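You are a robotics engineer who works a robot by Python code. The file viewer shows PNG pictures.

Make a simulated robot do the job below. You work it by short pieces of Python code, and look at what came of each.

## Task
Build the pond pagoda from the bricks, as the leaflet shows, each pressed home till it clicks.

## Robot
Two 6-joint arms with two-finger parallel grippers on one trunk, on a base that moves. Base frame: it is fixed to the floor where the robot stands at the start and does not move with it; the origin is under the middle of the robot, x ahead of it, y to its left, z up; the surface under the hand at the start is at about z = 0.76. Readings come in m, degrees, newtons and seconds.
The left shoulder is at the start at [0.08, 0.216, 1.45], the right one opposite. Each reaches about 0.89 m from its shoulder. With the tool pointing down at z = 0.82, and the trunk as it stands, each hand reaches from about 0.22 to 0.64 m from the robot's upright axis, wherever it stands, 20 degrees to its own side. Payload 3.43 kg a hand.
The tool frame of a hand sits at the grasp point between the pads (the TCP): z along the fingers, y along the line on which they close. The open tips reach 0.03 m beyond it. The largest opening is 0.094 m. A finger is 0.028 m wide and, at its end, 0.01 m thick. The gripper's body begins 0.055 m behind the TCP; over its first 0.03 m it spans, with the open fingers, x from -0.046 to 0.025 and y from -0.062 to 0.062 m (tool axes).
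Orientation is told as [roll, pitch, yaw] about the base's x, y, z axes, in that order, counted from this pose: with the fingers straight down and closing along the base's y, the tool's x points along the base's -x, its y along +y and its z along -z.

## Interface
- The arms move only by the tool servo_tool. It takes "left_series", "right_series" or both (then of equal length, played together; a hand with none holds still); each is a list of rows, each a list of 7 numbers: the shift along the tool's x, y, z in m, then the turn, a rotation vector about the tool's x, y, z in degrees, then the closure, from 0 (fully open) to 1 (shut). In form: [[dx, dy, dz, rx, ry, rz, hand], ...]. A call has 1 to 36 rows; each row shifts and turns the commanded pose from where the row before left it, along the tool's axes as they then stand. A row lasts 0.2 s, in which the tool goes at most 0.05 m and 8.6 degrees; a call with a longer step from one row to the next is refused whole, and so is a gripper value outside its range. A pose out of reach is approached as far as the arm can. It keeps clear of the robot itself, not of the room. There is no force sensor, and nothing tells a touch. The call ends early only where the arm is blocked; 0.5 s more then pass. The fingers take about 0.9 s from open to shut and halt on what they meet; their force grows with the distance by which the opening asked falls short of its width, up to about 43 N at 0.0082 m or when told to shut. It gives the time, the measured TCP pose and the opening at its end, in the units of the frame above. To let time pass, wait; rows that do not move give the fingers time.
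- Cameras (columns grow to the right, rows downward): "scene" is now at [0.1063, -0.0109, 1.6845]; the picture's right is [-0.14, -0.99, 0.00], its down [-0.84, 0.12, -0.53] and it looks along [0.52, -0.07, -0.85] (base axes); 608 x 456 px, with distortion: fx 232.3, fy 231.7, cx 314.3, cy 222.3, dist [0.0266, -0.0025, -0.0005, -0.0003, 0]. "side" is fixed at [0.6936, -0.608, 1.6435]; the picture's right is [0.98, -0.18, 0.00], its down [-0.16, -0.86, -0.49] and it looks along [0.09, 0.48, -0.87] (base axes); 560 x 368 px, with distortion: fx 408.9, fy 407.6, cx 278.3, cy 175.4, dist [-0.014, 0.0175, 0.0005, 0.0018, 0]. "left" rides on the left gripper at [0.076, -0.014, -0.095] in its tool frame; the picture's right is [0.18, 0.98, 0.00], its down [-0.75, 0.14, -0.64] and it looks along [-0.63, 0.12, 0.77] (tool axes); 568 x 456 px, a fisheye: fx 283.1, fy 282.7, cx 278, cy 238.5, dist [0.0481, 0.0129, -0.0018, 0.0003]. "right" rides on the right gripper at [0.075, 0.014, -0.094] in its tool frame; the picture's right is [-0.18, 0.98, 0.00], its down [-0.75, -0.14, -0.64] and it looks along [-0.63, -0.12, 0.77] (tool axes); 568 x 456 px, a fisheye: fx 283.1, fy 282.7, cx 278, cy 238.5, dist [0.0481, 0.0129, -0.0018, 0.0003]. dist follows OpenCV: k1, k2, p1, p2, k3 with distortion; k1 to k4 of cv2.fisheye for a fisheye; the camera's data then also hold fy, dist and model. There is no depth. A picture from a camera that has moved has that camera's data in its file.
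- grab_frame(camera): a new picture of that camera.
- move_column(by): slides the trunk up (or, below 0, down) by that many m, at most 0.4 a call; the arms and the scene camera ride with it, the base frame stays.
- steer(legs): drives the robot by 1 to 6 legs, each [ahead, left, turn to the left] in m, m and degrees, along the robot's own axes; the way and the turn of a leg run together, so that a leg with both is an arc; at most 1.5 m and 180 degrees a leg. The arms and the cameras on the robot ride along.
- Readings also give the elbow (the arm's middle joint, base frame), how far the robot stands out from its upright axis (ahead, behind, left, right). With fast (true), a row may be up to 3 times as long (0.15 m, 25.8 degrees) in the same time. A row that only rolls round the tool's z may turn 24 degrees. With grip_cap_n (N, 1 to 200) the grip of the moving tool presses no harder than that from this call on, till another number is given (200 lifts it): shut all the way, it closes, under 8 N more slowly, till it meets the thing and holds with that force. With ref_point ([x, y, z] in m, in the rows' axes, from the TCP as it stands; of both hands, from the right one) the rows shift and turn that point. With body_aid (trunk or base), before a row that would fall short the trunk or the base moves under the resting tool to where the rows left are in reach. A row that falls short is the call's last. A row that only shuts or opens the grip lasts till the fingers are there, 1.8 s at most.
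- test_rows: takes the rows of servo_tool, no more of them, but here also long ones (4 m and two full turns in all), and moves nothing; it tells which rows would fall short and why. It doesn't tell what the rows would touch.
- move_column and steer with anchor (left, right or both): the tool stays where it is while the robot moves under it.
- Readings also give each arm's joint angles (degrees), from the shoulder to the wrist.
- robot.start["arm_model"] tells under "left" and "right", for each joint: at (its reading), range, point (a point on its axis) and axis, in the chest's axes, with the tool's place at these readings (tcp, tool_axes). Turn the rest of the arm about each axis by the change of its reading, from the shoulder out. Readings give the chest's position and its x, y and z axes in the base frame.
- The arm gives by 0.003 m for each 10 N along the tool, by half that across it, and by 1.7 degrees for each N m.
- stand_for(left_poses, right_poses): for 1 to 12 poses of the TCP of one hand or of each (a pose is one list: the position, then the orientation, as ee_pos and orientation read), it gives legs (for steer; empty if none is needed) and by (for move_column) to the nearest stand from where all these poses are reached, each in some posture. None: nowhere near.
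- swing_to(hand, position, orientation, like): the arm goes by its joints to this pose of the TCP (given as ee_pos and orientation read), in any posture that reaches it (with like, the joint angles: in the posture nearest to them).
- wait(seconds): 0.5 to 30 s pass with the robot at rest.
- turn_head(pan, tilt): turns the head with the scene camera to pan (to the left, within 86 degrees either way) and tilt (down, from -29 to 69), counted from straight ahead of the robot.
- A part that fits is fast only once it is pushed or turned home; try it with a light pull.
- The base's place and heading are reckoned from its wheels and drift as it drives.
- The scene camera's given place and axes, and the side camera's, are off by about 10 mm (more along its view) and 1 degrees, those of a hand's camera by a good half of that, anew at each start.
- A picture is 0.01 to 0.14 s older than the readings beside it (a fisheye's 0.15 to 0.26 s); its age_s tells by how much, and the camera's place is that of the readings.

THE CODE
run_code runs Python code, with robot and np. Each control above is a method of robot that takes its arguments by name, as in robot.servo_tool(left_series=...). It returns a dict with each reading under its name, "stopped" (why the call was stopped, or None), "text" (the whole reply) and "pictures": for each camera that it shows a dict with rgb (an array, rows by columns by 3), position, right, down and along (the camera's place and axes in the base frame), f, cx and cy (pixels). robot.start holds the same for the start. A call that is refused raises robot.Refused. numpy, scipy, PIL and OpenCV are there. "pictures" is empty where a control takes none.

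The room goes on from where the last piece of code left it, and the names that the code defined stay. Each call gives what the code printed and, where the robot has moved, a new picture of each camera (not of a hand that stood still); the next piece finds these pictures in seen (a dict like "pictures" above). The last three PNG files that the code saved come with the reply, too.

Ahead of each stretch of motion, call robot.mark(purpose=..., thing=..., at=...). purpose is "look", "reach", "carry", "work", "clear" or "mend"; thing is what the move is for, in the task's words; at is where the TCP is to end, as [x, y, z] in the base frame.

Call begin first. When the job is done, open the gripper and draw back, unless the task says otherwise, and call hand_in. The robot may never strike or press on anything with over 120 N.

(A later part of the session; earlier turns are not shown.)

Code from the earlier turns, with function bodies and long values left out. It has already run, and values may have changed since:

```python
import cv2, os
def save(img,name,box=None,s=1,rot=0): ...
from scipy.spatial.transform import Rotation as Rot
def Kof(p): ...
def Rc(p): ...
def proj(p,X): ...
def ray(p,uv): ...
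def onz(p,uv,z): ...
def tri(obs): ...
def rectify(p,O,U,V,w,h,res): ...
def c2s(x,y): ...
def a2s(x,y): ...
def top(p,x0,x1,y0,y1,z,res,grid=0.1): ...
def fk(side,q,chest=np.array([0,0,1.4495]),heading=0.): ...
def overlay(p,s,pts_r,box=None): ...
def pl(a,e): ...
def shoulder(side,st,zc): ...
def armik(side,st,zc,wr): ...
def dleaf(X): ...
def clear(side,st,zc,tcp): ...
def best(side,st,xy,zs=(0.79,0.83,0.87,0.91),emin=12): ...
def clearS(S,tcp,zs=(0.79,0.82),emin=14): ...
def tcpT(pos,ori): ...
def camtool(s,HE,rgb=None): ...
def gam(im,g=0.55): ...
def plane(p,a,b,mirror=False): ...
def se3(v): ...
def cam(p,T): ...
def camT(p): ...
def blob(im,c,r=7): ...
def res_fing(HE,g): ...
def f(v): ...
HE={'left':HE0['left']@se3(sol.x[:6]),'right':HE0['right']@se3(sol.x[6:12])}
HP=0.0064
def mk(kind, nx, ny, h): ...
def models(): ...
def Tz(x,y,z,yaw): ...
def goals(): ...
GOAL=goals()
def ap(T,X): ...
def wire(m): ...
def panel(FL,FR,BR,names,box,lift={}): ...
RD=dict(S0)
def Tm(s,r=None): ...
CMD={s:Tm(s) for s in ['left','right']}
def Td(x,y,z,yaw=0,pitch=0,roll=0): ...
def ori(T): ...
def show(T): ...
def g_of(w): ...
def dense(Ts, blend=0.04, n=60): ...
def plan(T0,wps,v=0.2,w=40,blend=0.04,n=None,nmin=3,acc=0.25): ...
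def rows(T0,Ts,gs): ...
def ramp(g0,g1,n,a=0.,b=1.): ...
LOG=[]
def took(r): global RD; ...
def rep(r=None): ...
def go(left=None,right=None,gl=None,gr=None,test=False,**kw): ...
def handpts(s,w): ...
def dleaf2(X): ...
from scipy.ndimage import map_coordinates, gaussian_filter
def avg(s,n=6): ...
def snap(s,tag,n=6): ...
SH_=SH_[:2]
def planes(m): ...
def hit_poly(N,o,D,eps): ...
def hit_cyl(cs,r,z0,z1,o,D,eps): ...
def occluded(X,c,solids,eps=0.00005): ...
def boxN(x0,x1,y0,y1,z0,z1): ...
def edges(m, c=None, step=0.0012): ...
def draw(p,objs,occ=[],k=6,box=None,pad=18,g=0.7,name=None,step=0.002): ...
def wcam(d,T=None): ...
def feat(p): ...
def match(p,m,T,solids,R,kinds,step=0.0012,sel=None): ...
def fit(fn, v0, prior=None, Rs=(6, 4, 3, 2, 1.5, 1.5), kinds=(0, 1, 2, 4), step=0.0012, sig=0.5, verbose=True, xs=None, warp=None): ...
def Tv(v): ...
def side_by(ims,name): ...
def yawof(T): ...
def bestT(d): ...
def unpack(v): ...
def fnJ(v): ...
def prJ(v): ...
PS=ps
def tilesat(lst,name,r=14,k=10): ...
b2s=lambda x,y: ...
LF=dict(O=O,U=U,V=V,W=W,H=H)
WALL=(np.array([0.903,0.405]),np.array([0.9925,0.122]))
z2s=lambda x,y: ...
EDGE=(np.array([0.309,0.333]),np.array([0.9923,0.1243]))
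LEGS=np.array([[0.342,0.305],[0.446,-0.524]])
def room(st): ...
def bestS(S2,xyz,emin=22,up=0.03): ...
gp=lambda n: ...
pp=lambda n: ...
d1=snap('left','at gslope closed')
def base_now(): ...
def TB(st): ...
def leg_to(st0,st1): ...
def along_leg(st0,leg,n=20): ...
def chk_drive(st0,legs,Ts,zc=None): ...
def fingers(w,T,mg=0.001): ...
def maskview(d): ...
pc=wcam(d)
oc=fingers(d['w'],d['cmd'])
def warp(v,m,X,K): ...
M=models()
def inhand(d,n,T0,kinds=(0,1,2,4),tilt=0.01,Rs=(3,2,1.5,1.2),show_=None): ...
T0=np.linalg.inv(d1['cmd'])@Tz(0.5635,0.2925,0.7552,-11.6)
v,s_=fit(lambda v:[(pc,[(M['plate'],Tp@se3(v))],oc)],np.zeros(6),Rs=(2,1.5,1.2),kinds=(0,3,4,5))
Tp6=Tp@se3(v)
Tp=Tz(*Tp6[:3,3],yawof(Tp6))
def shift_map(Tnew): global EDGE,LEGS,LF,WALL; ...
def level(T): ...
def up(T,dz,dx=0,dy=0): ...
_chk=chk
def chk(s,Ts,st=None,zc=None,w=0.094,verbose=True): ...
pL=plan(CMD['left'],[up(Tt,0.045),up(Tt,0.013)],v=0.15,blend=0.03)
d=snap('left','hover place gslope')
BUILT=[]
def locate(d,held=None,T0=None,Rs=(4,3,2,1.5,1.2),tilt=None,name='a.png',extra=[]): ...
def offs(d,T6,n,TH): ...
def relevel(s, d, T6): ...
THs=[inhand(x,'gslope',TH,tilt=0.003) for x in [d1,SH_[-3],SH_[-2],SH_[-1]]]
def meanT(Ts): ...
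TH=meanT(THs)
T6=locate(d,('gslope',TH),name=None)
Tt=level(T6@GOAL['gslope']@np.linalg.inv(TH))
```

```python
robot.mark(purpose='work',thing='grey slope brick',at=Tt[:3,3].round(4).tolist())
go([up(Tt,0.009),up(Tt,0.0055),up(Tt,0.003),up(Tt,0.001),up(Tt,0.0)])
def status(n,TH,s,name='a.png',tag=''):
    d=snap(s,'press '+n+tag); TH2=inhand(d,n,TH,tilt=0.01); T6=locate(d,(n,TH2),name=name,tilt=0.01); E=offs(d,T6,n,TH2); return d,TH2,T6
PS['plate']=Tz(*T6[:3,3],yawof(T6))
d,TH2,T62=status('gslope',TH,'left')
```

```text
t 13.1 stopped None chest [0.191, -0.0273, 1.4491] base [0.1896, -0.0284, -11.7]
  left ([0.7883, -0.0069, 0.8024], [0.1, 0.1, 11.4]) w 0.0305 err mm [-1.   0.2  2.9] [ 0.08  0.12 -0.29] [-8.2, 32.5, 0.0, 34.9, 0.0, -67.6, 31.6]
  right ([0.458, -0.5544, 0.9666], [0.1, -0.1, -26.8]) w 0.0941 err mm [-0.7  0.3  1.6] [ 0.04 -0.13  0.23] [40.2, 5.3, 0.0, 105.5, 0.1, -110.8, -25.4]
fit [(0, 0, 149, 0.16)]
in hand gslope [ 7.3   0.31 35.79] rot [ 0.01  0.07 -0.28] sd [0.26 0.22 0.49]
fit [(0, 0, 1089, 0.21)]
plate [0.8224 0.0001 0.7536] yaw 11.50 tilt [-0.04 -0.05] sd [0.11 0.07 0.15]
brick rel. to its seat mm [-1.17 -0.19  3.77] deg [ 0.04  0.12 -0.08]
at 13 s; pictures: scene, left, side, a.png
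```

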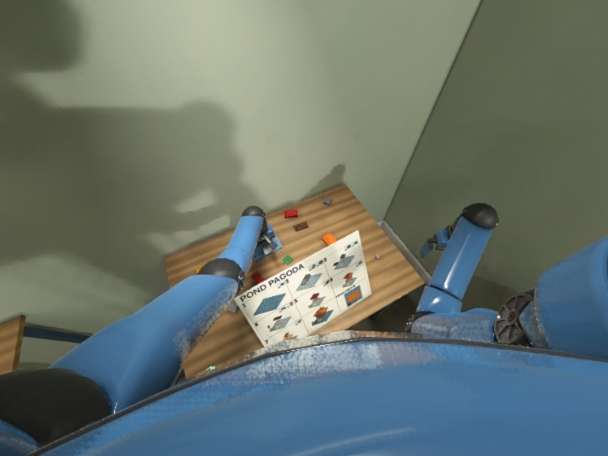

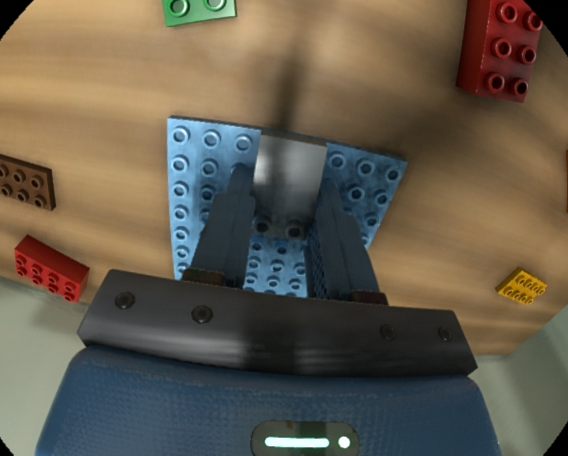

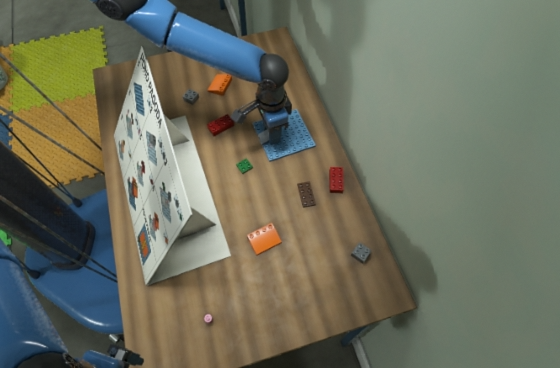

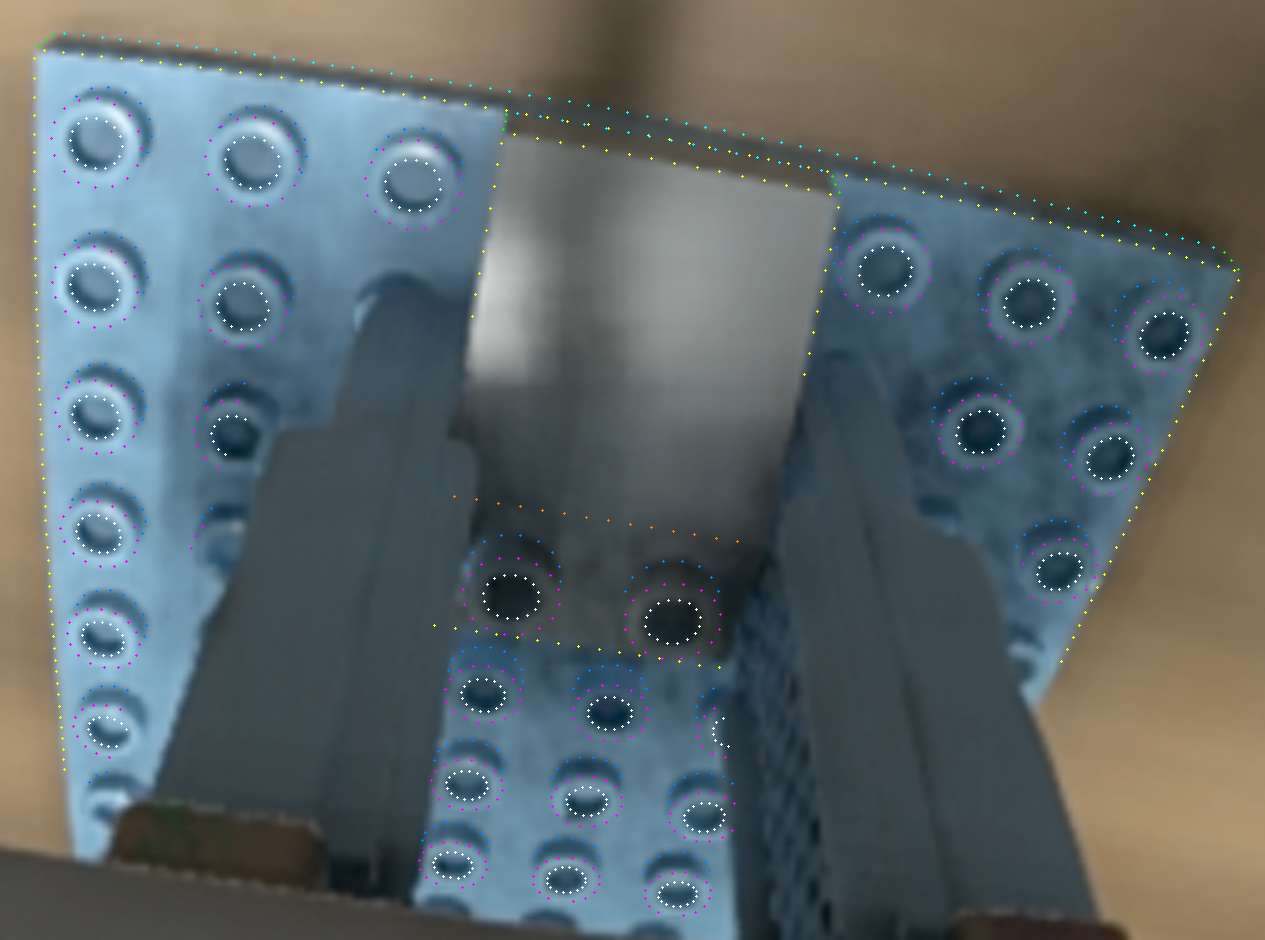

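```python
dh=SH_[-2]; dp=SH_[-1]
def fitloose(d,n,T0=None,Rs=(6,4,3,2,1.5,1.2),kinds=(0,1,2,3,4,5),z=None,occ=[],verbose=False,name=None):
    T0=PS[n] if T0 is None else T0; pc=wcam(d); oc=fingers(d['w'],d['cmd'])+occ; z0=T0[2,3] if z is None else z
    v,s_=fit(lambda v:[(pc,[(M[n],Tv(v))],oc)],[T0[0,3],T0[1,3],z0,np.radians(yawof(T0))],prior=lambda v:[(v[2]-z0)/(0.004 if z is None else 0.0001),(v[3]-np.radians(yawof(T0)))/0.3],Rs=Rs,kinds=kinds,verbose=verbose)
    print(n,v[:3].round(5),'yaw %.2f'%np.degrees(v[3]),'sd',(s_[:3]*1000).round(2),'med',np.median(np.abs(np.concatenate(fit.r))).round(2))
    if name: draw(pc,[(M[n],Tv(v))],oc,k=None,name=name)
    return Tv(v)
for n in ['redA','brown','redB','green']:
    fitloose(dh,n,z=0.7570); fitloose(dp,n,z=0.7570-0.0027)
def shiftpx(a,b,box):
    A=cv2.cvtColor(a['p']['img'][box[1]:box[3],box[0]:box[2]],cv2.COLOR_RGB2GRAY); B=cv2.cvtColor(b['p']['img'][box[1]:box[3],box[0]:box[2]],cv2.COLOR_RGB2GRAY)
    cc,Wm=cv2.findTransformECC(A,B,np.eye(2,3,dtype=np.float32),cv2.MOTION_TRANSLATION,(3,100,1e-6),None,1); return Wm[:,2].round(2),round(cc,3)
print(shiftpx(dh,dp,(257,212,304,233)),shiftpx(dh,dp,(262,137,320,160)))
side_by([cv2.resize(gam(x['p']['rgb'],0.55)[115:255,225:350],None,fx=6,fy=6,interpolation=cv2.INTER_CUBIC) for x in (dh,dp)],'a.png')
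```

```text
redA [0.6624 0.0529 0.757 ] yaw 24.62 sd [0.12 0.15 0.1 ] med 0.37
redA [0.6634 0.0535 0.7543] yaw 24.41 sd [0.12 0.16 0.1 ] med 0.39
brown [ 0.8454 -0.1826  0.757 ] yaw 1.51 sd [0.18 0.19 0.1 ] med 0.29
brown [ 0.8456 -0.1827  0.7543] yaw 1.19 sd [0.23 0.2  0.1 ] med 0.31
redB [ 0.9237 -0.1595  0.757 ] yaw 78.11 sd [0.3 0.2 0.1] med 0.46
redB [ 0.9243 -0.16    0.7543] yaw 77.64 sd [0.31 0.2  0.1 ] med 0.47
green [ 0.7084 -0.0789  0.757 ] yaw 25.70 sd [0.13 0.24 0.1 ] med 0.23
green [ 0.7092 -0.0788  0.7543] yaw 24.62 sd [0.13 0.21 0.1 ] med 0.25
(array([-0.16, -0.12], dtype=float32), 0.979) (array([-1.69, -0.23], dtype=float32), 0.957)
at 13 s; pictures: a.png
```

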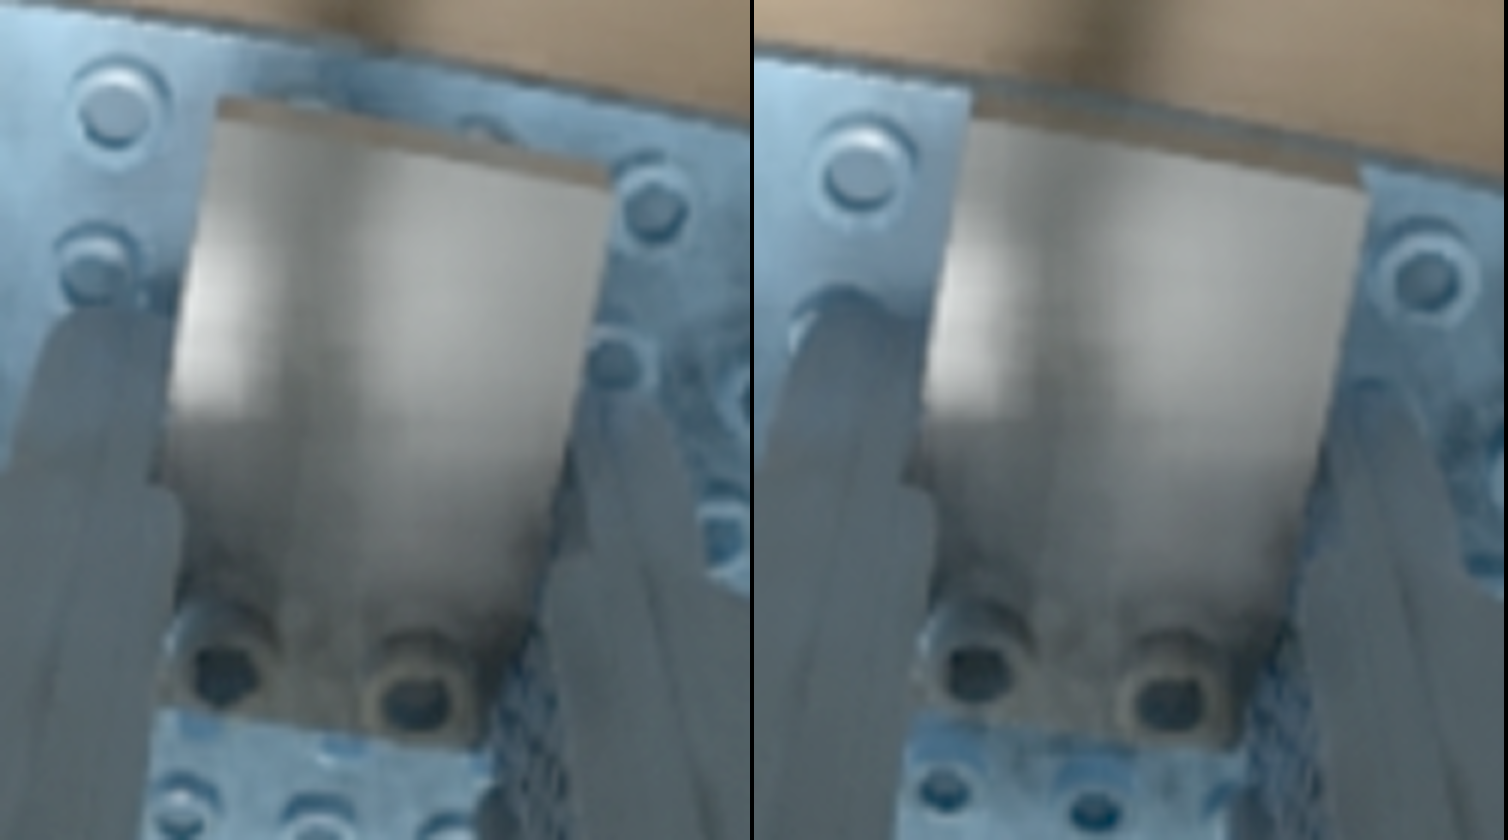

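```python
ex=PS['plate'][:3,0]
T1=up(Tt,0,*(ex[:2]*0.0010))
go([up(T1,-0.0005),up(T1,-0.002),up(T1,-0.004)])
d,TH2,T62=status('gslope',TH,'left'); offs(d,T62,'gslope',TH); print(shiftpx(dh,d,(257,212,304,233)))
```

```text
t 14.0 stopped None chest [0.1888, -0.0268, 1.4494] base [0.1896, -0.0284, -11.7]
  left ([0.7876, -0.0068, 0.8025], [-0.1, 0.2, 11.4]) w 0.0305 err mm [-2.6  0.1  7. ] [-0.14  0.18 -0.29] [-8.1, 33.6, 0.0, 32.7, 0.1, -66.6, 31.4]
  right ([0.4566, -0.555, 0.9653], [0.2, -0.3, -26.8]) w 0.0941 err mm [-2.1 -0.3  0.3] [ 0.04 -0.36  0.24] [40.2, 5.3, 0.0, 105.5, 0.1, -110.8, -25.4]
fit [(0, 0, 149, 0.2)]
in hand gslope [ 7.25  0.34 35.87] rot [-0.01  0.07 -0.23] sd [0.26 0.22 0.51]
fit [(0, 0, 726, 0.42)]
plate [0.8215 0.0017 0.7544] yaw 11.68 tilt [ 0.41 -0.33] sd [0.16 0.11 0.25]
brick rel. to its seat mm [ 0.4  -1.69 -0.91] deg [-0.42  0.39 -0.22]
brick rel. to its seat mm [ 0.62 -1.63 -1.79] deg [-0.4   0.38 -0.01]
(array([-0.22, -0.05], dtype=float32), 0.965)
at 14 s; pictures: scene, side, a.png
```

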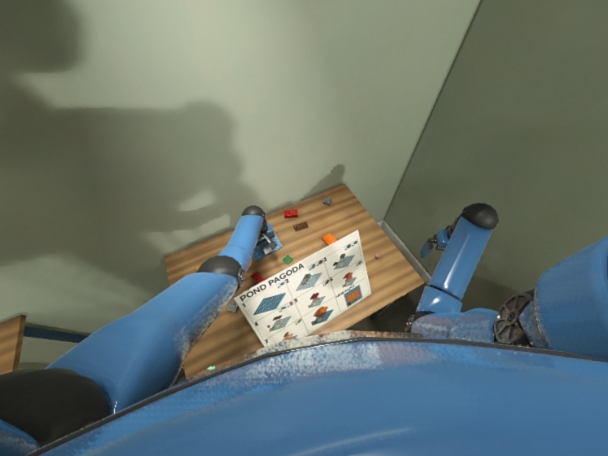

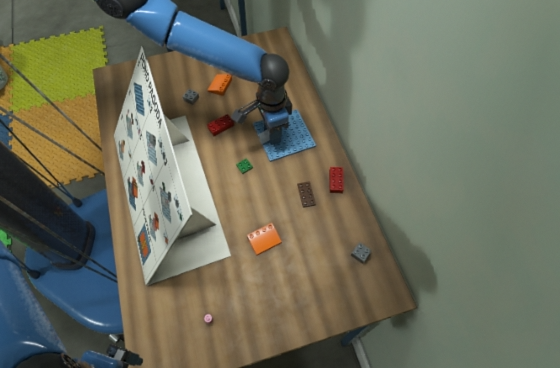

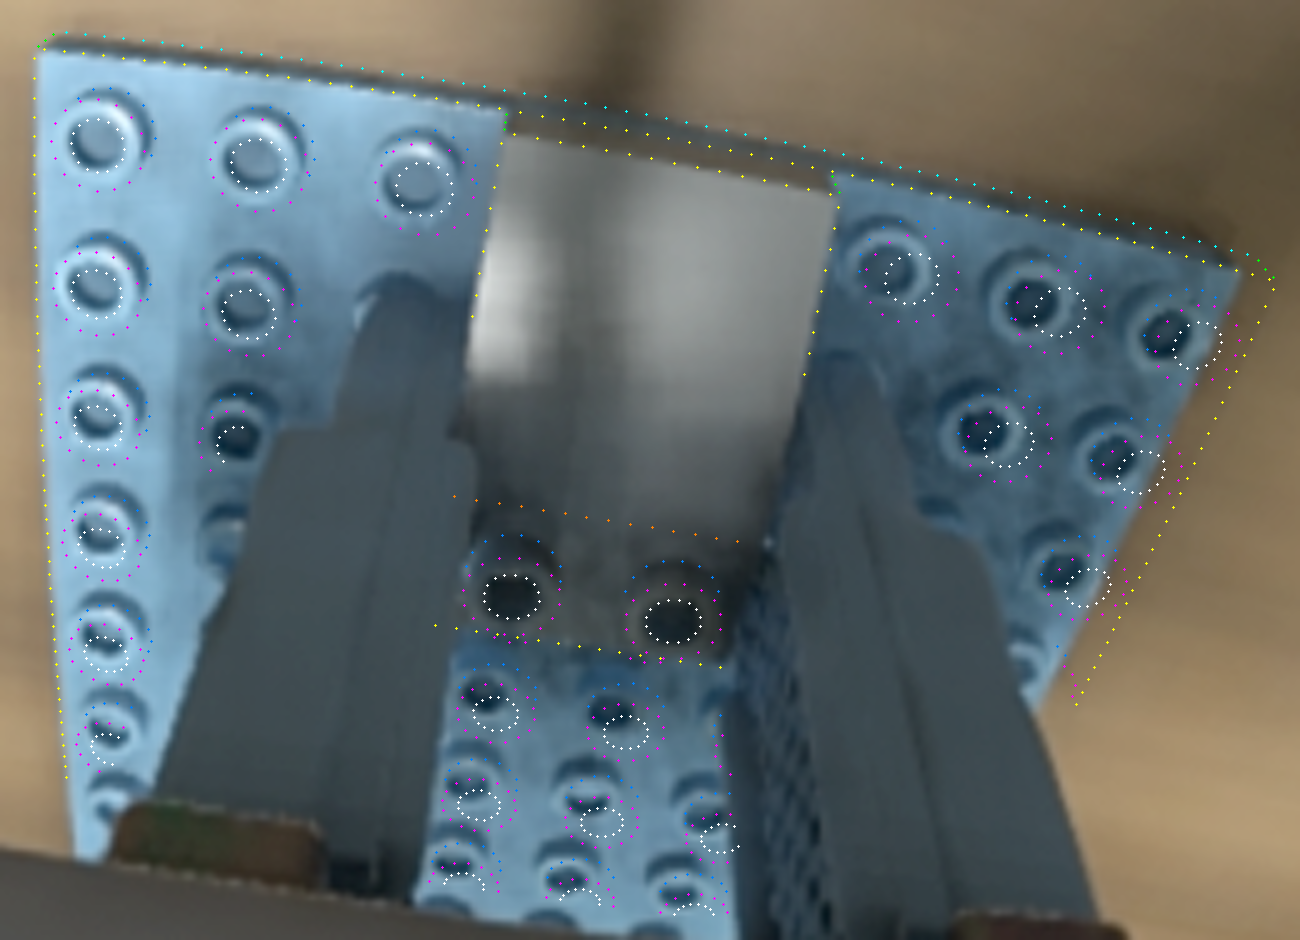

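```python
def locate(d,held=None,T0=None,Rs=(4,3,2,1.5,1.2),tilt=None,name='a.png',extra=[],ref=None):
    T0=PS['plate'] if T0 is None else T0
    if ref is not None: T0=d['cmd']@np.linalg.inv(ref[0]['cmd'])@ref[1]
    pc=wcam(d); oc=fingers(d['w'],d['cmd'])+([(M[held[0]],d['cmd']@held[1])] if held else [])+extra
    fn=lambda v:[(pc,[(M[n],T0@se3(v)@GOAL[n]) for n in ['plate']+BUILT],oc)]
    v,s_=fit(fn,np.zeros(6),prior=lambda v:v[3:5]/(tilt or 0.02),Rs=Rs,kinds=(0,2,3,4,5),step=0.0016)
    T=T0@se3(v); print('plate',T[:3,3].round(5),'yaw %.2f'%yawof(T),'tilt',np.degrees(Rot.from_matrix(T[:3,:3]).as_euler('xyz')[:2]).round(2),'sd',(s_[:3]*1000).round(2))
    if name: draw(pc,fn(v)[0][1]+([(M[held[0]],d['cmd']@held[1])] if held else []),fingers(d['w'],d['cmd']),k=None,name=name,pad=6)
    return T
dp2=d
T61=locate(dp,('gslope',TH),name=None); offs(dp,T61,'gslope',TH)
T62=locate(dp2,('gslope',TH),ref=(dp,T61),name=None); offs(dp2,T62,'gslope',TH)
for x in [SH_[-4],dh,dp,dp2]:
    o=fk('left',x['q'],np.array([0.1928,-0.0271,1.4493]),-12.03); print(x['tag'],'arm-only error mm',((o['tcp']-x['cmd'][:3,3])*1000).round(1),'reading',((x['T'][:3,3]-x['cmd'][:3,3])*1000).round(1),'pic',((x['Tpic'][:3,3]-x['cmd'][:3,3])*1000).round(1))
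for r in LOG[-4:]: print(r['chest position'],r['chest axes'])
side_by([cv2.resize(gam(x['p']['rgb'],0.55)[115:165,240:345],None,fx=8,fy=8,interpolation=cv2.INTER_CUBIC) for x in (dp,dp2)],'a.png')
```

```text
fit [(0, 0, 1088, 0.21)]
plate [0.8224 0.0001 0.7536] yaw 11.49 tilt [-0.04 -0.05] sd [0.11 0.07 0.15]
brick rel. to its seat mm [-0.9  -0.09  2.82] deg [0.06 0.11 0.19]
fit [(0, 0, 1076, 0.19)]
plate [0.8233 0.0004 0.7496] yaw 11.56 tilt [ 0.13 -0.01] sd [0.11 0.07 0.15]
brick rel. to its seat mm [-0.82 -0.12  2.73] deg [-0.12  0.07  0.12]
after drive A arm-only error mm [-0.8 -0.1  1. ] reading [-0.7 -0.3  0.3] pic [-2.7 -2.  -0. ]
hover place gslope arm-only error mm [-1.7  1.1 -0.2] reading [-0.9  0.7 -0.5] pic [-5.1  0.1 -0.1]
press gslope arm-only error mm [-0.4 -0.1  3.1] reading [-1.   0.2  2.9] pic [-2.5 -0.   3.3]
press gslope arm-only error mm [ 0.7 -0.5  6.2] reading [-2.6  0.1  7. ] pic [-4.3 -1.1  6.2]
[0.1928, -0.0271, 1.4493] [[0.978, -0.2085, -0.0012], [0.2085, 0.978, 0.0001], [0.0012, -0.0004, 1.0]]
[0.1932, -0.028, 1.4484] [[0.978, -0.2084, -0.0002], [0.2084, 0.978, 0.0], [0.0002, -0.0001, 1.0]]
[0.191, -0.0273, 1.4491] [[0.978, -0.2084, 0.0006], [0.2084, 0.978, 0.0001], [-0.0006, 0.0, 1.0]]
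[0.1888, -0.0268, 1.4494] [[0.9781, -0.2083, 0.002], [0.2083, 0.9781, 0.0004], [-0.0021, 0.0001, 1.0]]
at 14 s; pictures: a.png
```

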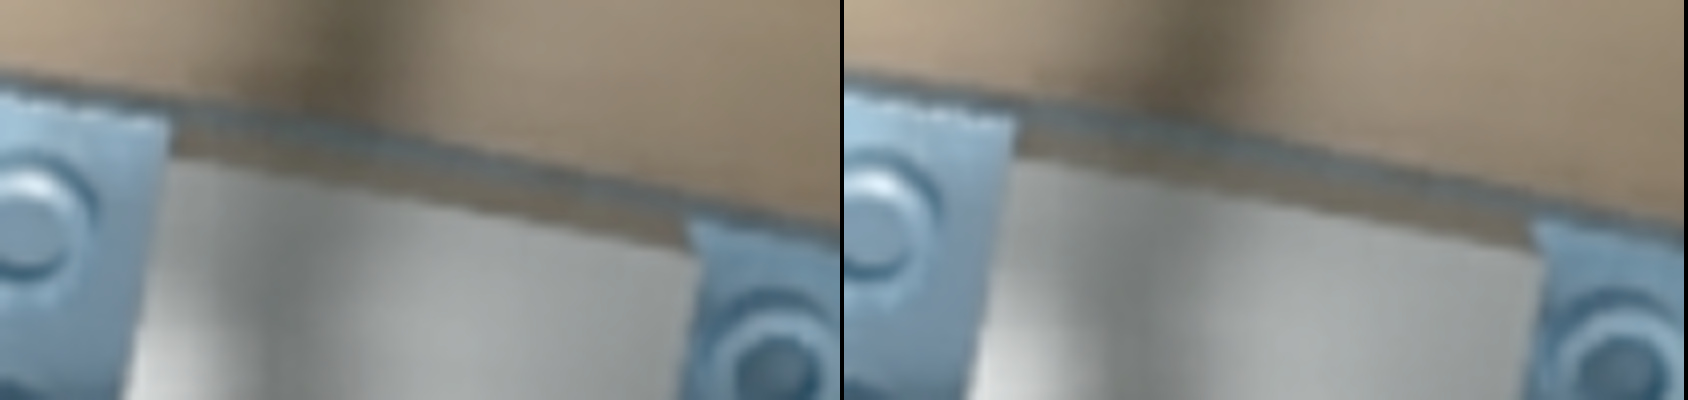

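```python
da=SH_[-4]
Ta=locate(da,('gslope',TH),name=None); Th=locate(dh,('gslope',TH),name=None)
def relcam(d,T): return cam(d['p'],np.linalg.inv(T)@d['cmd']@HE[d['s']]),fingers(d['w'],np.linalg.inv(T)@d['cmd'])
ca,oa=relcam(da,Ta); ch,oh=relcam(dh,Th); cp,op=relcam(dp,T61)
def warpb(v,m,X,K):
    X=X.copy(); X[K==1,2]-=v[4]; X[K<3,:2]*=1+v[5]/np.array([m['a'],m['b']]); return X
for n in ['yel','redB','brown','green','redA']:
    T0=np.linalg.inv(PS['plate'])@PS[n]
    vs=[(ca,oa),(ch,oh),(cp,op)]
    v,s_=fit(lambda v:[(c,[(M[n],Tv(v))],o) for c,o in vs],[T0[0,3],T0[1,3],0,np.radians(yawof(T0)),0,0],Rs=(5,3,2,1.5,1.2),kinds=(0,1,2,3,4,5),warp=warpb,prior=lambda v:v[4:6]/0.003)
    print(n,'top above plate top mm %.2f'%((v[2]+M[n]['h']-HP)*1000),'bottom %.2f'%((v[2]-v[4]-HP)*1000),'half-width +%.2f'%(v[5]*1000),(s_*1000).round(2))
    if n=='yel': a=draw(ca,[(M[n],Tv(v))],oa,k=9,pad=6)
    if n=='brown': b=draw(ch,[(M[n],Tv(v))],oh,k=9,pad=6)
side_by([a,b],'a.png')
# ramp: depth from the stud holes alone, and from the outline alone
for x in [SH_[4],d1,dh,dp2]:
    print(x['tag']); inhand(x,'gslope',TH,kinds=(3,4,5),tilt=0.001,Rs=(1.5,1.2)); inhand(x,'gslope',TH,kinds=(0,1,2),tilt=0.001,Rs=(1.5,1.2))
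```

```text
fit [(0, 0, 2811, 0.17)]
plate [0.8218 0.0003 0.7558] yaw 11.40 tilt [-0.12 -0.07] sd [0.1  0.17 0.28]
fit [(0, 0, 1245, 0.22)]
plate [ 0.8215 -0.      0.7563] yaw 11.68 tilt [-0.01  0.01] sd [0.11 0.07 0.16]
fit [(0, 0, 555, 0.42), (1, 0, 504, 0.44), (2, 0, 485, 0.33)]
yel top above plate top mm -0.37 bottom -5.66 half-width +0.07 [0.16 0.25 0.21 4.86 0.29 0.12]
fit [(0, 0, 431, 0.27), (1, 0, 513, 0.36), (2, 0, 506, 0.39)]
redB top above plate top mm 12.35 bottom -5.65 half-width +-0.39 [0.42 0.43 0.33 5.93 0.34 0.11]
fit [(0, 0, 110, 0.22), (1, 0, 417, 0.19), (2, 0, 348, 0.2)]
brown top above plate top mm -0.39 bottom -5.96 half-width +-0.12 [0.44 0.74 0.65 5.29 0.21 0.14]
fit [(0, 0, 55, 0.24), (1, 0, 106, 0.27), (2, 0, 114, 0.27)]
green top above plate top mm -1.95 bottom -6.61 half-width +-0.02 [0.18 0.3  0.93 7.82 0.94 0.15]
fit [(1, 0, 344, 0.27), (2, 0, 335, 0.24)]
redA top above plate top mm 12.86 bottom -5.49 half-width +-0.07 [0.19 0.67 0.83 4.6  0.27 0.14]
at gslope open
fit [(0, 0, 70, 0.26)]
in hand gslope [ 7.69 -0.42 34.95] rot [0.01 0.06 0.61] sd [2.23 0.75 2.98]
fit [(0, 0, 171, 0.24)]
in hand gslope [ 6.97 -0.14 36.34] rot [0.01 0.06 0.42] sd [0.22 0.12 0.47]
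at gslope closed
fit [(0, 0, 69, 0.28)]
in hand gslope [ 7.47  0.19 35.66] rot [ 0.01  0.06 -0.05] sd [2.07 0.77 2.76]
fit [(0, 0, 118, 0.15)]
in hand gslope [ 6.98  0.32 36.87] rot [ 0.01  0.06 -0.06] sd [0.23 0.24 0.51]
hover place gslope
fit [(0, 0, 73, 0.22)]
in hand gslope [ 7.74  0.16 35.2 ] rot [ 0.01  0.06 -0.12] sd [2.19 0.7  2.92]
fit [(0, 0, 115, 0.23)]
in hand gslope [ 6.96  0.45 36.89] rot [ 0.01  0.06 -0.09] sd [0.25 0.25 0.51]
press gslope
fit [(0, 0, 74, 0.24)]
in hand gslope [ 7.85  0.08 34.89] rot [0.01 0.06 0.08] sd [2.29 0.69 3.02]
fit [(0, 0, 117, 0.17)]
in hand gslope [ 7.22  0.36 35.94] rot [ 0.01  0.06 -0.19] sd [0.24 0.24 0.56]
at 14 s; pictures: a.png
```

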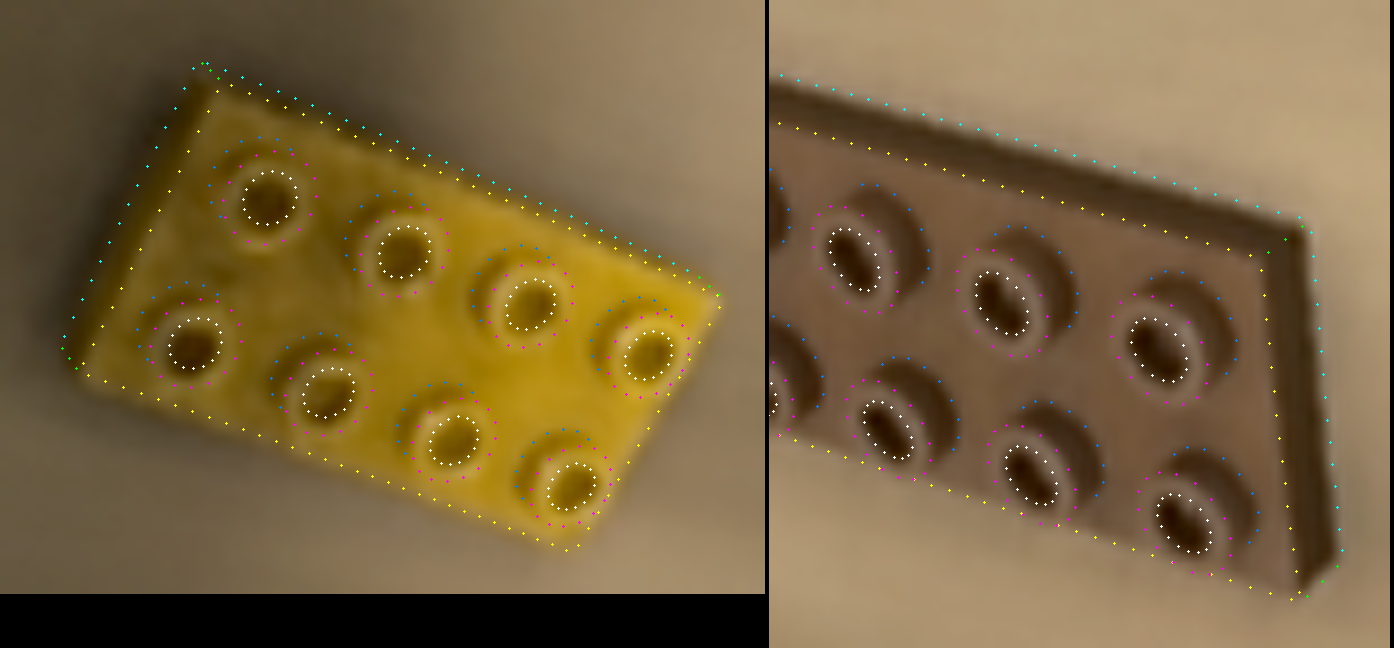

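```python
def fw(T,dz,dx,dy=0):
    e=PS['plate'][:3,:3]@np.array([dx,dy,0]); return up(T,dz,e[0],e[1])
go([fw(Tt,-0.005,0.0026),fw(Tt,-0.0065,0.0035),fw(Tt,-0.008,0.004)])
dp3=snap('left','press3 gslope'); print(shiftpx(dh,dp3,(257,212,304,233)))
T63=locate(dp3,('gslope',TH),ref=(dp2,T62),Rs=(6,4,3,2,1.5,1.2)); offs(dp3,T63,'gslope',TH)
print(RD['chest axes'])
o=fk('left',dp3['q'],np.array([0.1928,-0.0271,1.4493]),-12.03); print('arm-only error mm',((o['tcp']-dp3['cmd'][:3,3])*1000).round(1))
```

```text
t 14.8 stopped None chest [0.1867, -0.0279, 1.4502] base [0.1895, -0.0284, -11.7]
  left ([0.7907, -0.0085, 0.8019], [-0.2, 0.2, 11.3]) w 0.0305 err mm [-2.5 -2.2 10.4] [-0.24  0.16 -0.39] [-7.9, 35.6, 0.0, 28.6, 0.3, -64.6, 31.1]
  right ([0.455, -0.555, 0.9662], [0.2, -0.3, -26.8]) w 0.0941 err mm [-3.7 -0.3  1.2] [ 0.04 -0.36  0.24] [40.2, 5.3, 0.0, 105.5, 0.1, -110.7, -25.4]
(array([-0.22, -0.  ], dtype=float32), 0.957)
fit [(0, 0, 1084, 0.2)]
plate [0.8261 0.001  0.7457] yaw 11.54 tilt [0.19 0.01] sd [0.11 0.07 0.15]
brick rel. to its seat mm [-0.78 -0.17  2.7 ] deg [-0.18  0.05  0.14]
[[0.978, -0.2085, 0.0038], [0.2085, 0.978, 0.0008], [-0.0039, 0.0, 1.0]]
arm-only error mm [ 1.2 -1.2  8.4]
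at 15 s; pictures: scene, side, a.png
```

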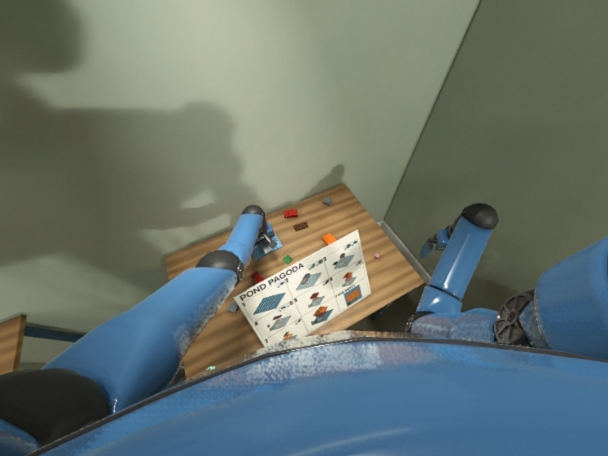

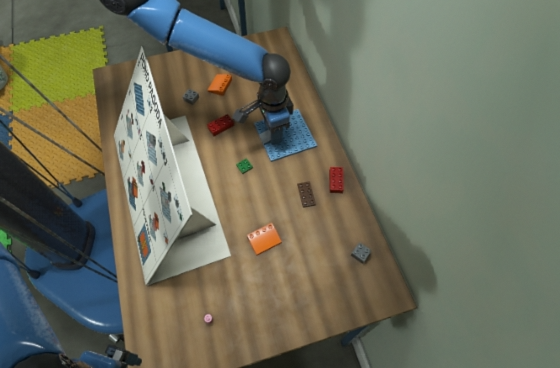

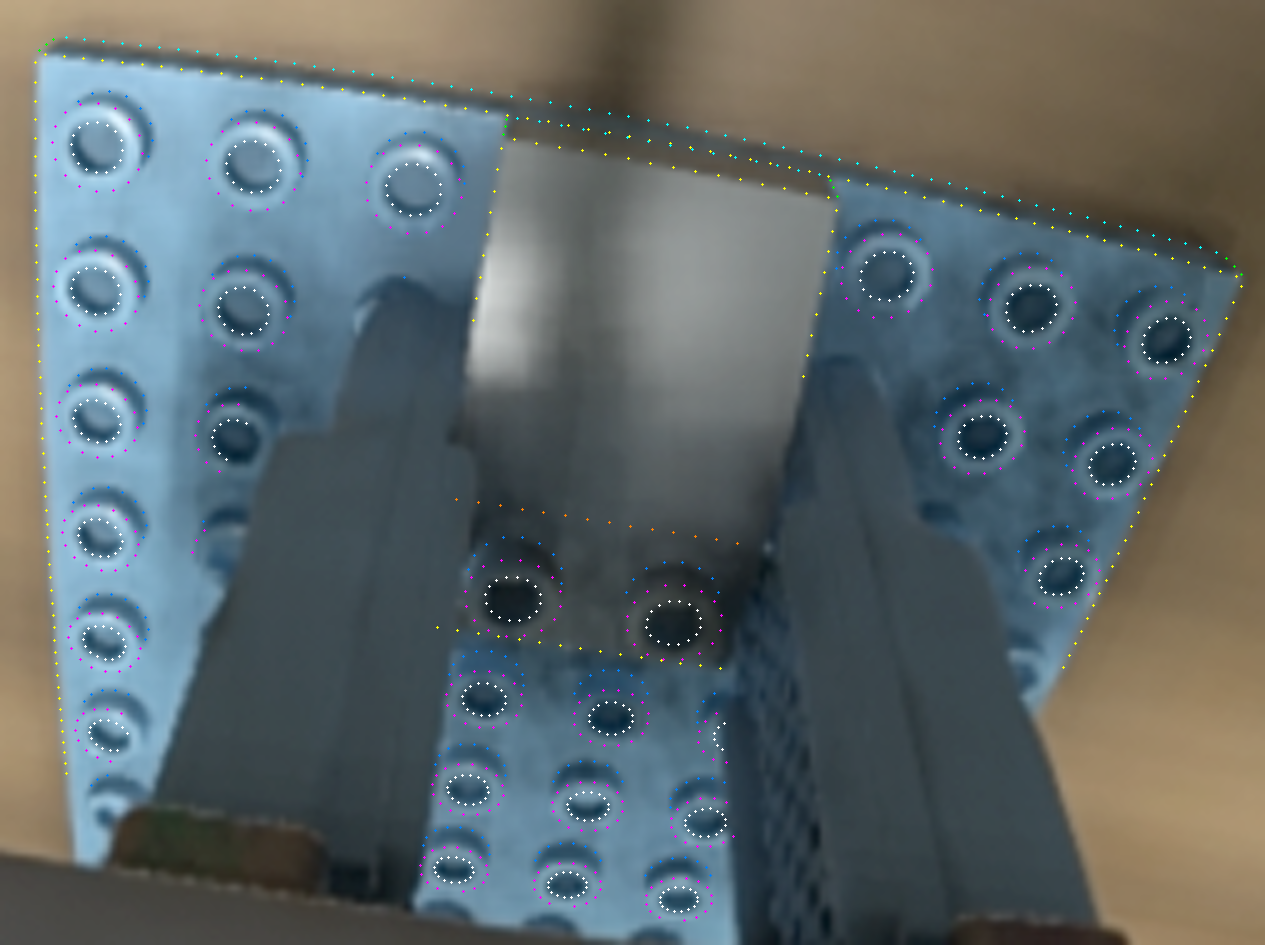

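```python
robot.mark(purpose='mend',thing='grey slope brick',at=Tt[:3,3].round(4).tolist())
go([fw(Tt,-0.004,0.003),fw(Tt,0.0,0.0018),fw(Tt,0.002,0.0012)])
dp4=snap('left','ease gslope'); print(shiftpx(dh,dp4,(257,212,304,233)))
T64=locate(dp4,('gslope',TH),ref=(dp3,T63),Rs=(6,4,3,2,1.5,1.2)); offs(dp4,T64,'gslope',TH)
print(RD['chest axes'])
o=fk('left',dp4['q'],np.array([0.1928,-0.0271,1.4493]),-12.03); print('arm-only error mm',((o['tcp']-dp4['cmd'][:3,3])*1000).round(1))
```

```text
t 15.9 stopped None chest [0.1914, -0.0285, 1.4498] base [0.1895, -0.0284, -11.7]
  left ([0.7884, -0.0062, 0.8027], [0.2, 0.1, 11.5]) w 0.0305 err mm [-2.   0.7  1.2] [ 0.18  0.14 -0.19] [-8.1, 32.4, 0.0, 35.2, 0.0, -67.8, 31.5]
  right ([0.4585, -0.5558, 0.9657], [0.1, -0.2, -26.8]) w 0.0941 err mm [-0.2 -1.1  0.7] [-0.   -0.22  0.23] [40.2, 5.3, 0.0, 105.6, 0.1, -110.9, -25.4]
(array([-0.18, -0.02], dtype=float32), 0.963)
fit [(0, 0, 1082, 0.2)]
plate [ 0.8247 -0.0003  0.7556] yaw 11.41 tilt [0.07 0.05] sd [0.12 0.07 0.15]
brick rel. to its seat mm [-1.93  0.72  2.71] deg [-0.06  0.    0.27]
[[0.978, -0.2084, 0.0], [0.2084, 0.978, 0.0001], [0.0, -0.0001, 1.0]]
arm-only error mm [-1.2  0.4  1.7]
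at 16 s; pictures: scene, right, left, side, a.png
```

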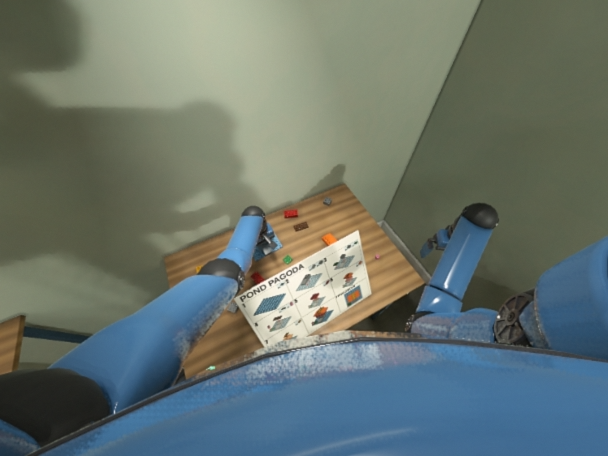

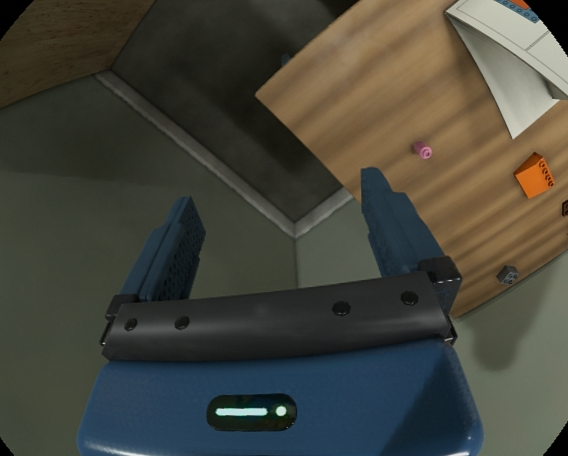

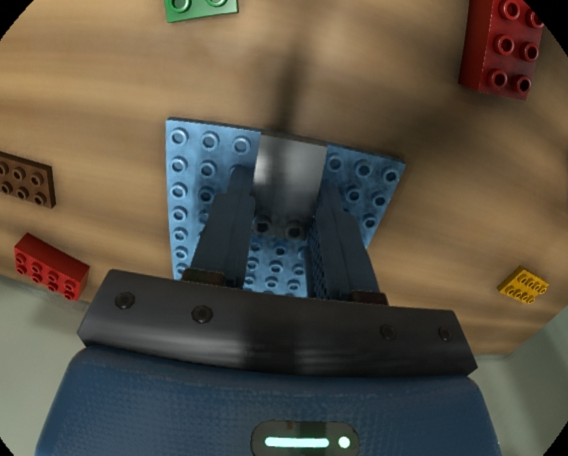

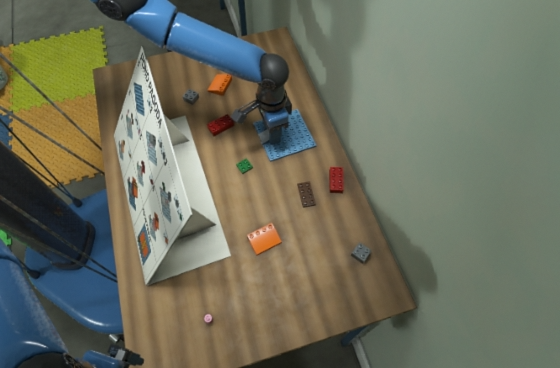

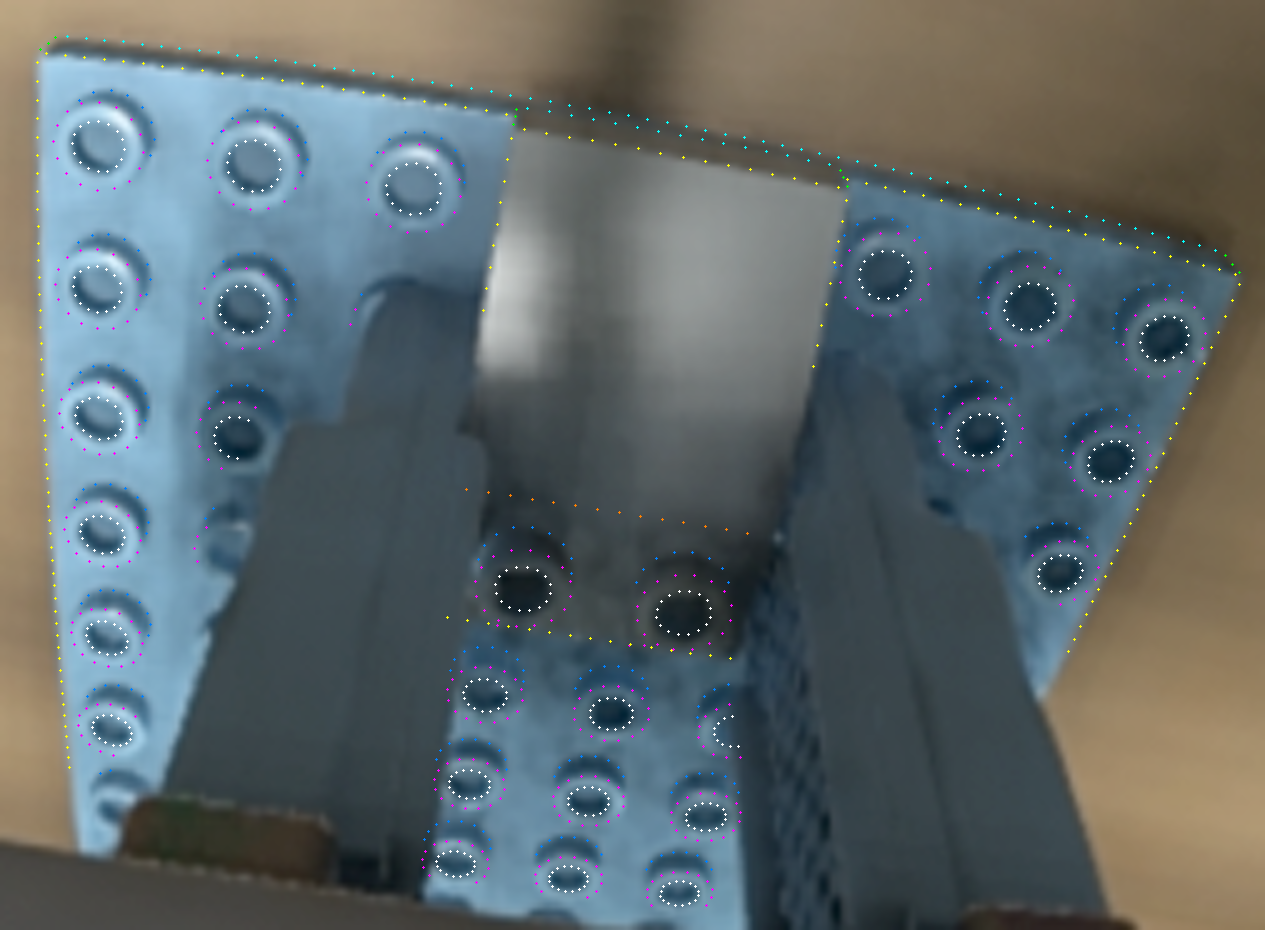

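```python
def eccshift(A,B,box):
    a=cv2.cvtColor(A['img'][box[1]:box[3],box[0]:box[2]],cv2.COLOR_RGB2GRAY); b=cv2.cvtColor(B['img'][box[1]:box[3],box[0]:box[2]],cv2.COLOR_RGB2GRAY)
    cc,Wm=cv2.findTransformECC(a,b,np.eye(2,3,dtype=np.float32),cv2.MOTION_TRANSLATION,(3,100,1e-6),None,1); return Wm[:,2]
for x,T in [(dh,Th),(dp,T61),(dp2,T62),(dp3,T63),(dp4,T64)]:
    c,o=relcam(x,T); out=[]
    for n in ['redA','brown','redB','yel']:
        T0=np.linalg.inv(PS['plate'])@PS[n]
        v,s_=fit(lambda v:[(c,[(M[n],Tz(v[0],v[1],0,np.degrees(v[2])))],o)],[T0[0,3],T0[1,3],np.radians(yawof(T0))],Rs=(6,4,3,2,1.5),kinds=(0,2,3,4,5),verbose=False)
        out.append((v[:2]*1000).round(1).tolist())
    print(x['tag'],out)
```

```text
hover place gslope [[-145.2, 84.4], [-16.2, -179.1], [68.2, -177.1], [18.2, 251.3]]
press gslope [[-145.2, 84.5], [-17.3, -183.3], [68.3, -177.4], [18.0, 251.0]]
press gslope [[-146.8, 85.6], [-15.1, -183.3], [66.6, -176.4], [17.2, 251.7]]
press3 gslope [[-142.1, 87.8], [-17.1, -182.2], [64.5, -175.4], [20.4, 251.5]]
ease gslope [[-146.2, 86.0], [-16.1, -182.9], [65.6, -175.9], [19.0, 251.8]]
at 16 s; pictures: none, as the robot has not moved
```

```python
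def rect_f(c,O_,w,h,res=0.0004):
    us=(np.arange(int(w/res))+.5)*res; vs=(np.arange(int(h/res))+.5)*res; uu,vv=np.meshgrid(us,vs)
    X=np.array(O_)+uu[...,None]*np.array([1.,0,0])+vv[...,None]*np.array([0,1.,0]); m=proj(c,X.reshape(-1,3)).reshape(uu.shape+(2,)).astype(np.float32)
    im=cv2.remap(c['img'],m[...,0],m[...,1],cv2.INTER_CUBIC); g=np.log(im+10); g=g[...,1]*0.6+ (g[...,0]-g[...,1]); return (g-gaussian_filter(g,12)).astype(np.float32)
regs={'redA':([-0.150,0.062,0.0192],0.04,0.05),'green':([-0.122,-0.075,0.0064],0.02,0.04),'brown':([-0.035,-0.195,0.0064],0.04,0.05),'redB':([0.04,-0.21,0.0192],0.055,0.07)}
ref=relcam(dp,T61)[0]
for x,T in [(dh,Th),(dp2,T62),(dp3,T63),(dp4,T64)]:
    c=relcam(x,T)[0]; out={}
    for n,(o_,w,h) in regs.items():
        try:
            cc,Wm=cv2.findTransformECC(rect_f(ref,o_,w,h),rect_f(c,o_,w,h),np.eye(2,3,dtype=np.float32),cv2.MOTION_TRANSLATION,(3,200,1e-6),None,5); out[n]=((-Wm[:,2]*0.4).round(2).tolist(),round(cc,2))
        except Exception as e: out[n]=None
    print(x['tag'],{k:(np.round(v[0],2).tolist(),v[1]) if v else None for k,v in out.items()})
```

```text
code42:5: RuntimeWarning: invalid value encountered in log
  im=cv2.remap(c['img'],m[...,0],m[...,1],cv2.INTER_CUBIC); g=np.log(im+10); g=g[...,1]*0.6+ (g[...,0]-g[...,1]); return (g-gaussian_filter(g,12)).astype(np.float32)
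hover place gslope {'redA': ([-0.44, 0.02], 0.82), 'green': None, 'brown': ([-0.05, -0.17], 0.79), 'redB': ([0.26, -0.21], 0.92)}
press gslope {'redA': ([1.5, -1.11], 0.94), 'green': None, 'brown': ([1.77, -0.53], 0.95), 'redB': ([1.52, -0.88], 0.95)}
press3 gslope {'redA': None, 'green': None, 'brown': ([3.82, -1.42], 0.89), 'redB': ([3.63, -1.93], 0.92)}
ease gslope {'redA': ([2.93, -1.17], 0.94), 'green': None, 'brown': ([2.53, -1.29], 0.97), 'redB': ([2.5, -1.32], 0.93)}
at 16 s; pictures: none, as the robot has not moved
```

```python
TH[:3,3]+=[0.0002,0,-0.0007]
c0=CMD['left'].copy()
go([fw(c0,0.0017,0.0005,-0.0003),fw(c0,0.0017,0.00175,-0.0011)])
dp5=snap('left','centre gslope')
T65=locate(dp5,('gslope',TH),T0=up(T64,0.0007),Rs=(6,4,3,2,1.5,1.2)); offs(dp5,T65,'gslope',TH)
```

```text
t 16.5 stopped None chest [0.1918, -0.0285, 1.4499] base [0.1896, -0.0284, -11.7]
  left ([0.7902, -0.0061, 0.8044], [0.2, 0.1, 11.5]) w 0.0305 err mm [-2.2  1.5  1.2] [ 0.18  0.14 -0.19] [-8.1, 33.1, 0.0, 34.1, 0.0, -67.5, 31.6]
  right ([0.4588, -0.5557, 0.9655], [0.1, 0.0, -26.7]) w 0.0941 err mm [ 0.1 -1.   0.5] [ 0.09 -0.05  0.33] [40.2, 5.3, 0.0, 105.6, 0.1, -110.9, -25.4]
fit [(0, 0, 1080, 0.21)]
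plate [ 0.8259 -0.0006  0.7567] yaw 11.37 tilt [-0.11 -0.09] sd [0.12 0.07 0.15]
brick rel. to its seat mm [-1.46  0.14  4.13] deg [0.12 0.15 0.31]
at 17 s; pictures: scene, side, a.png
```

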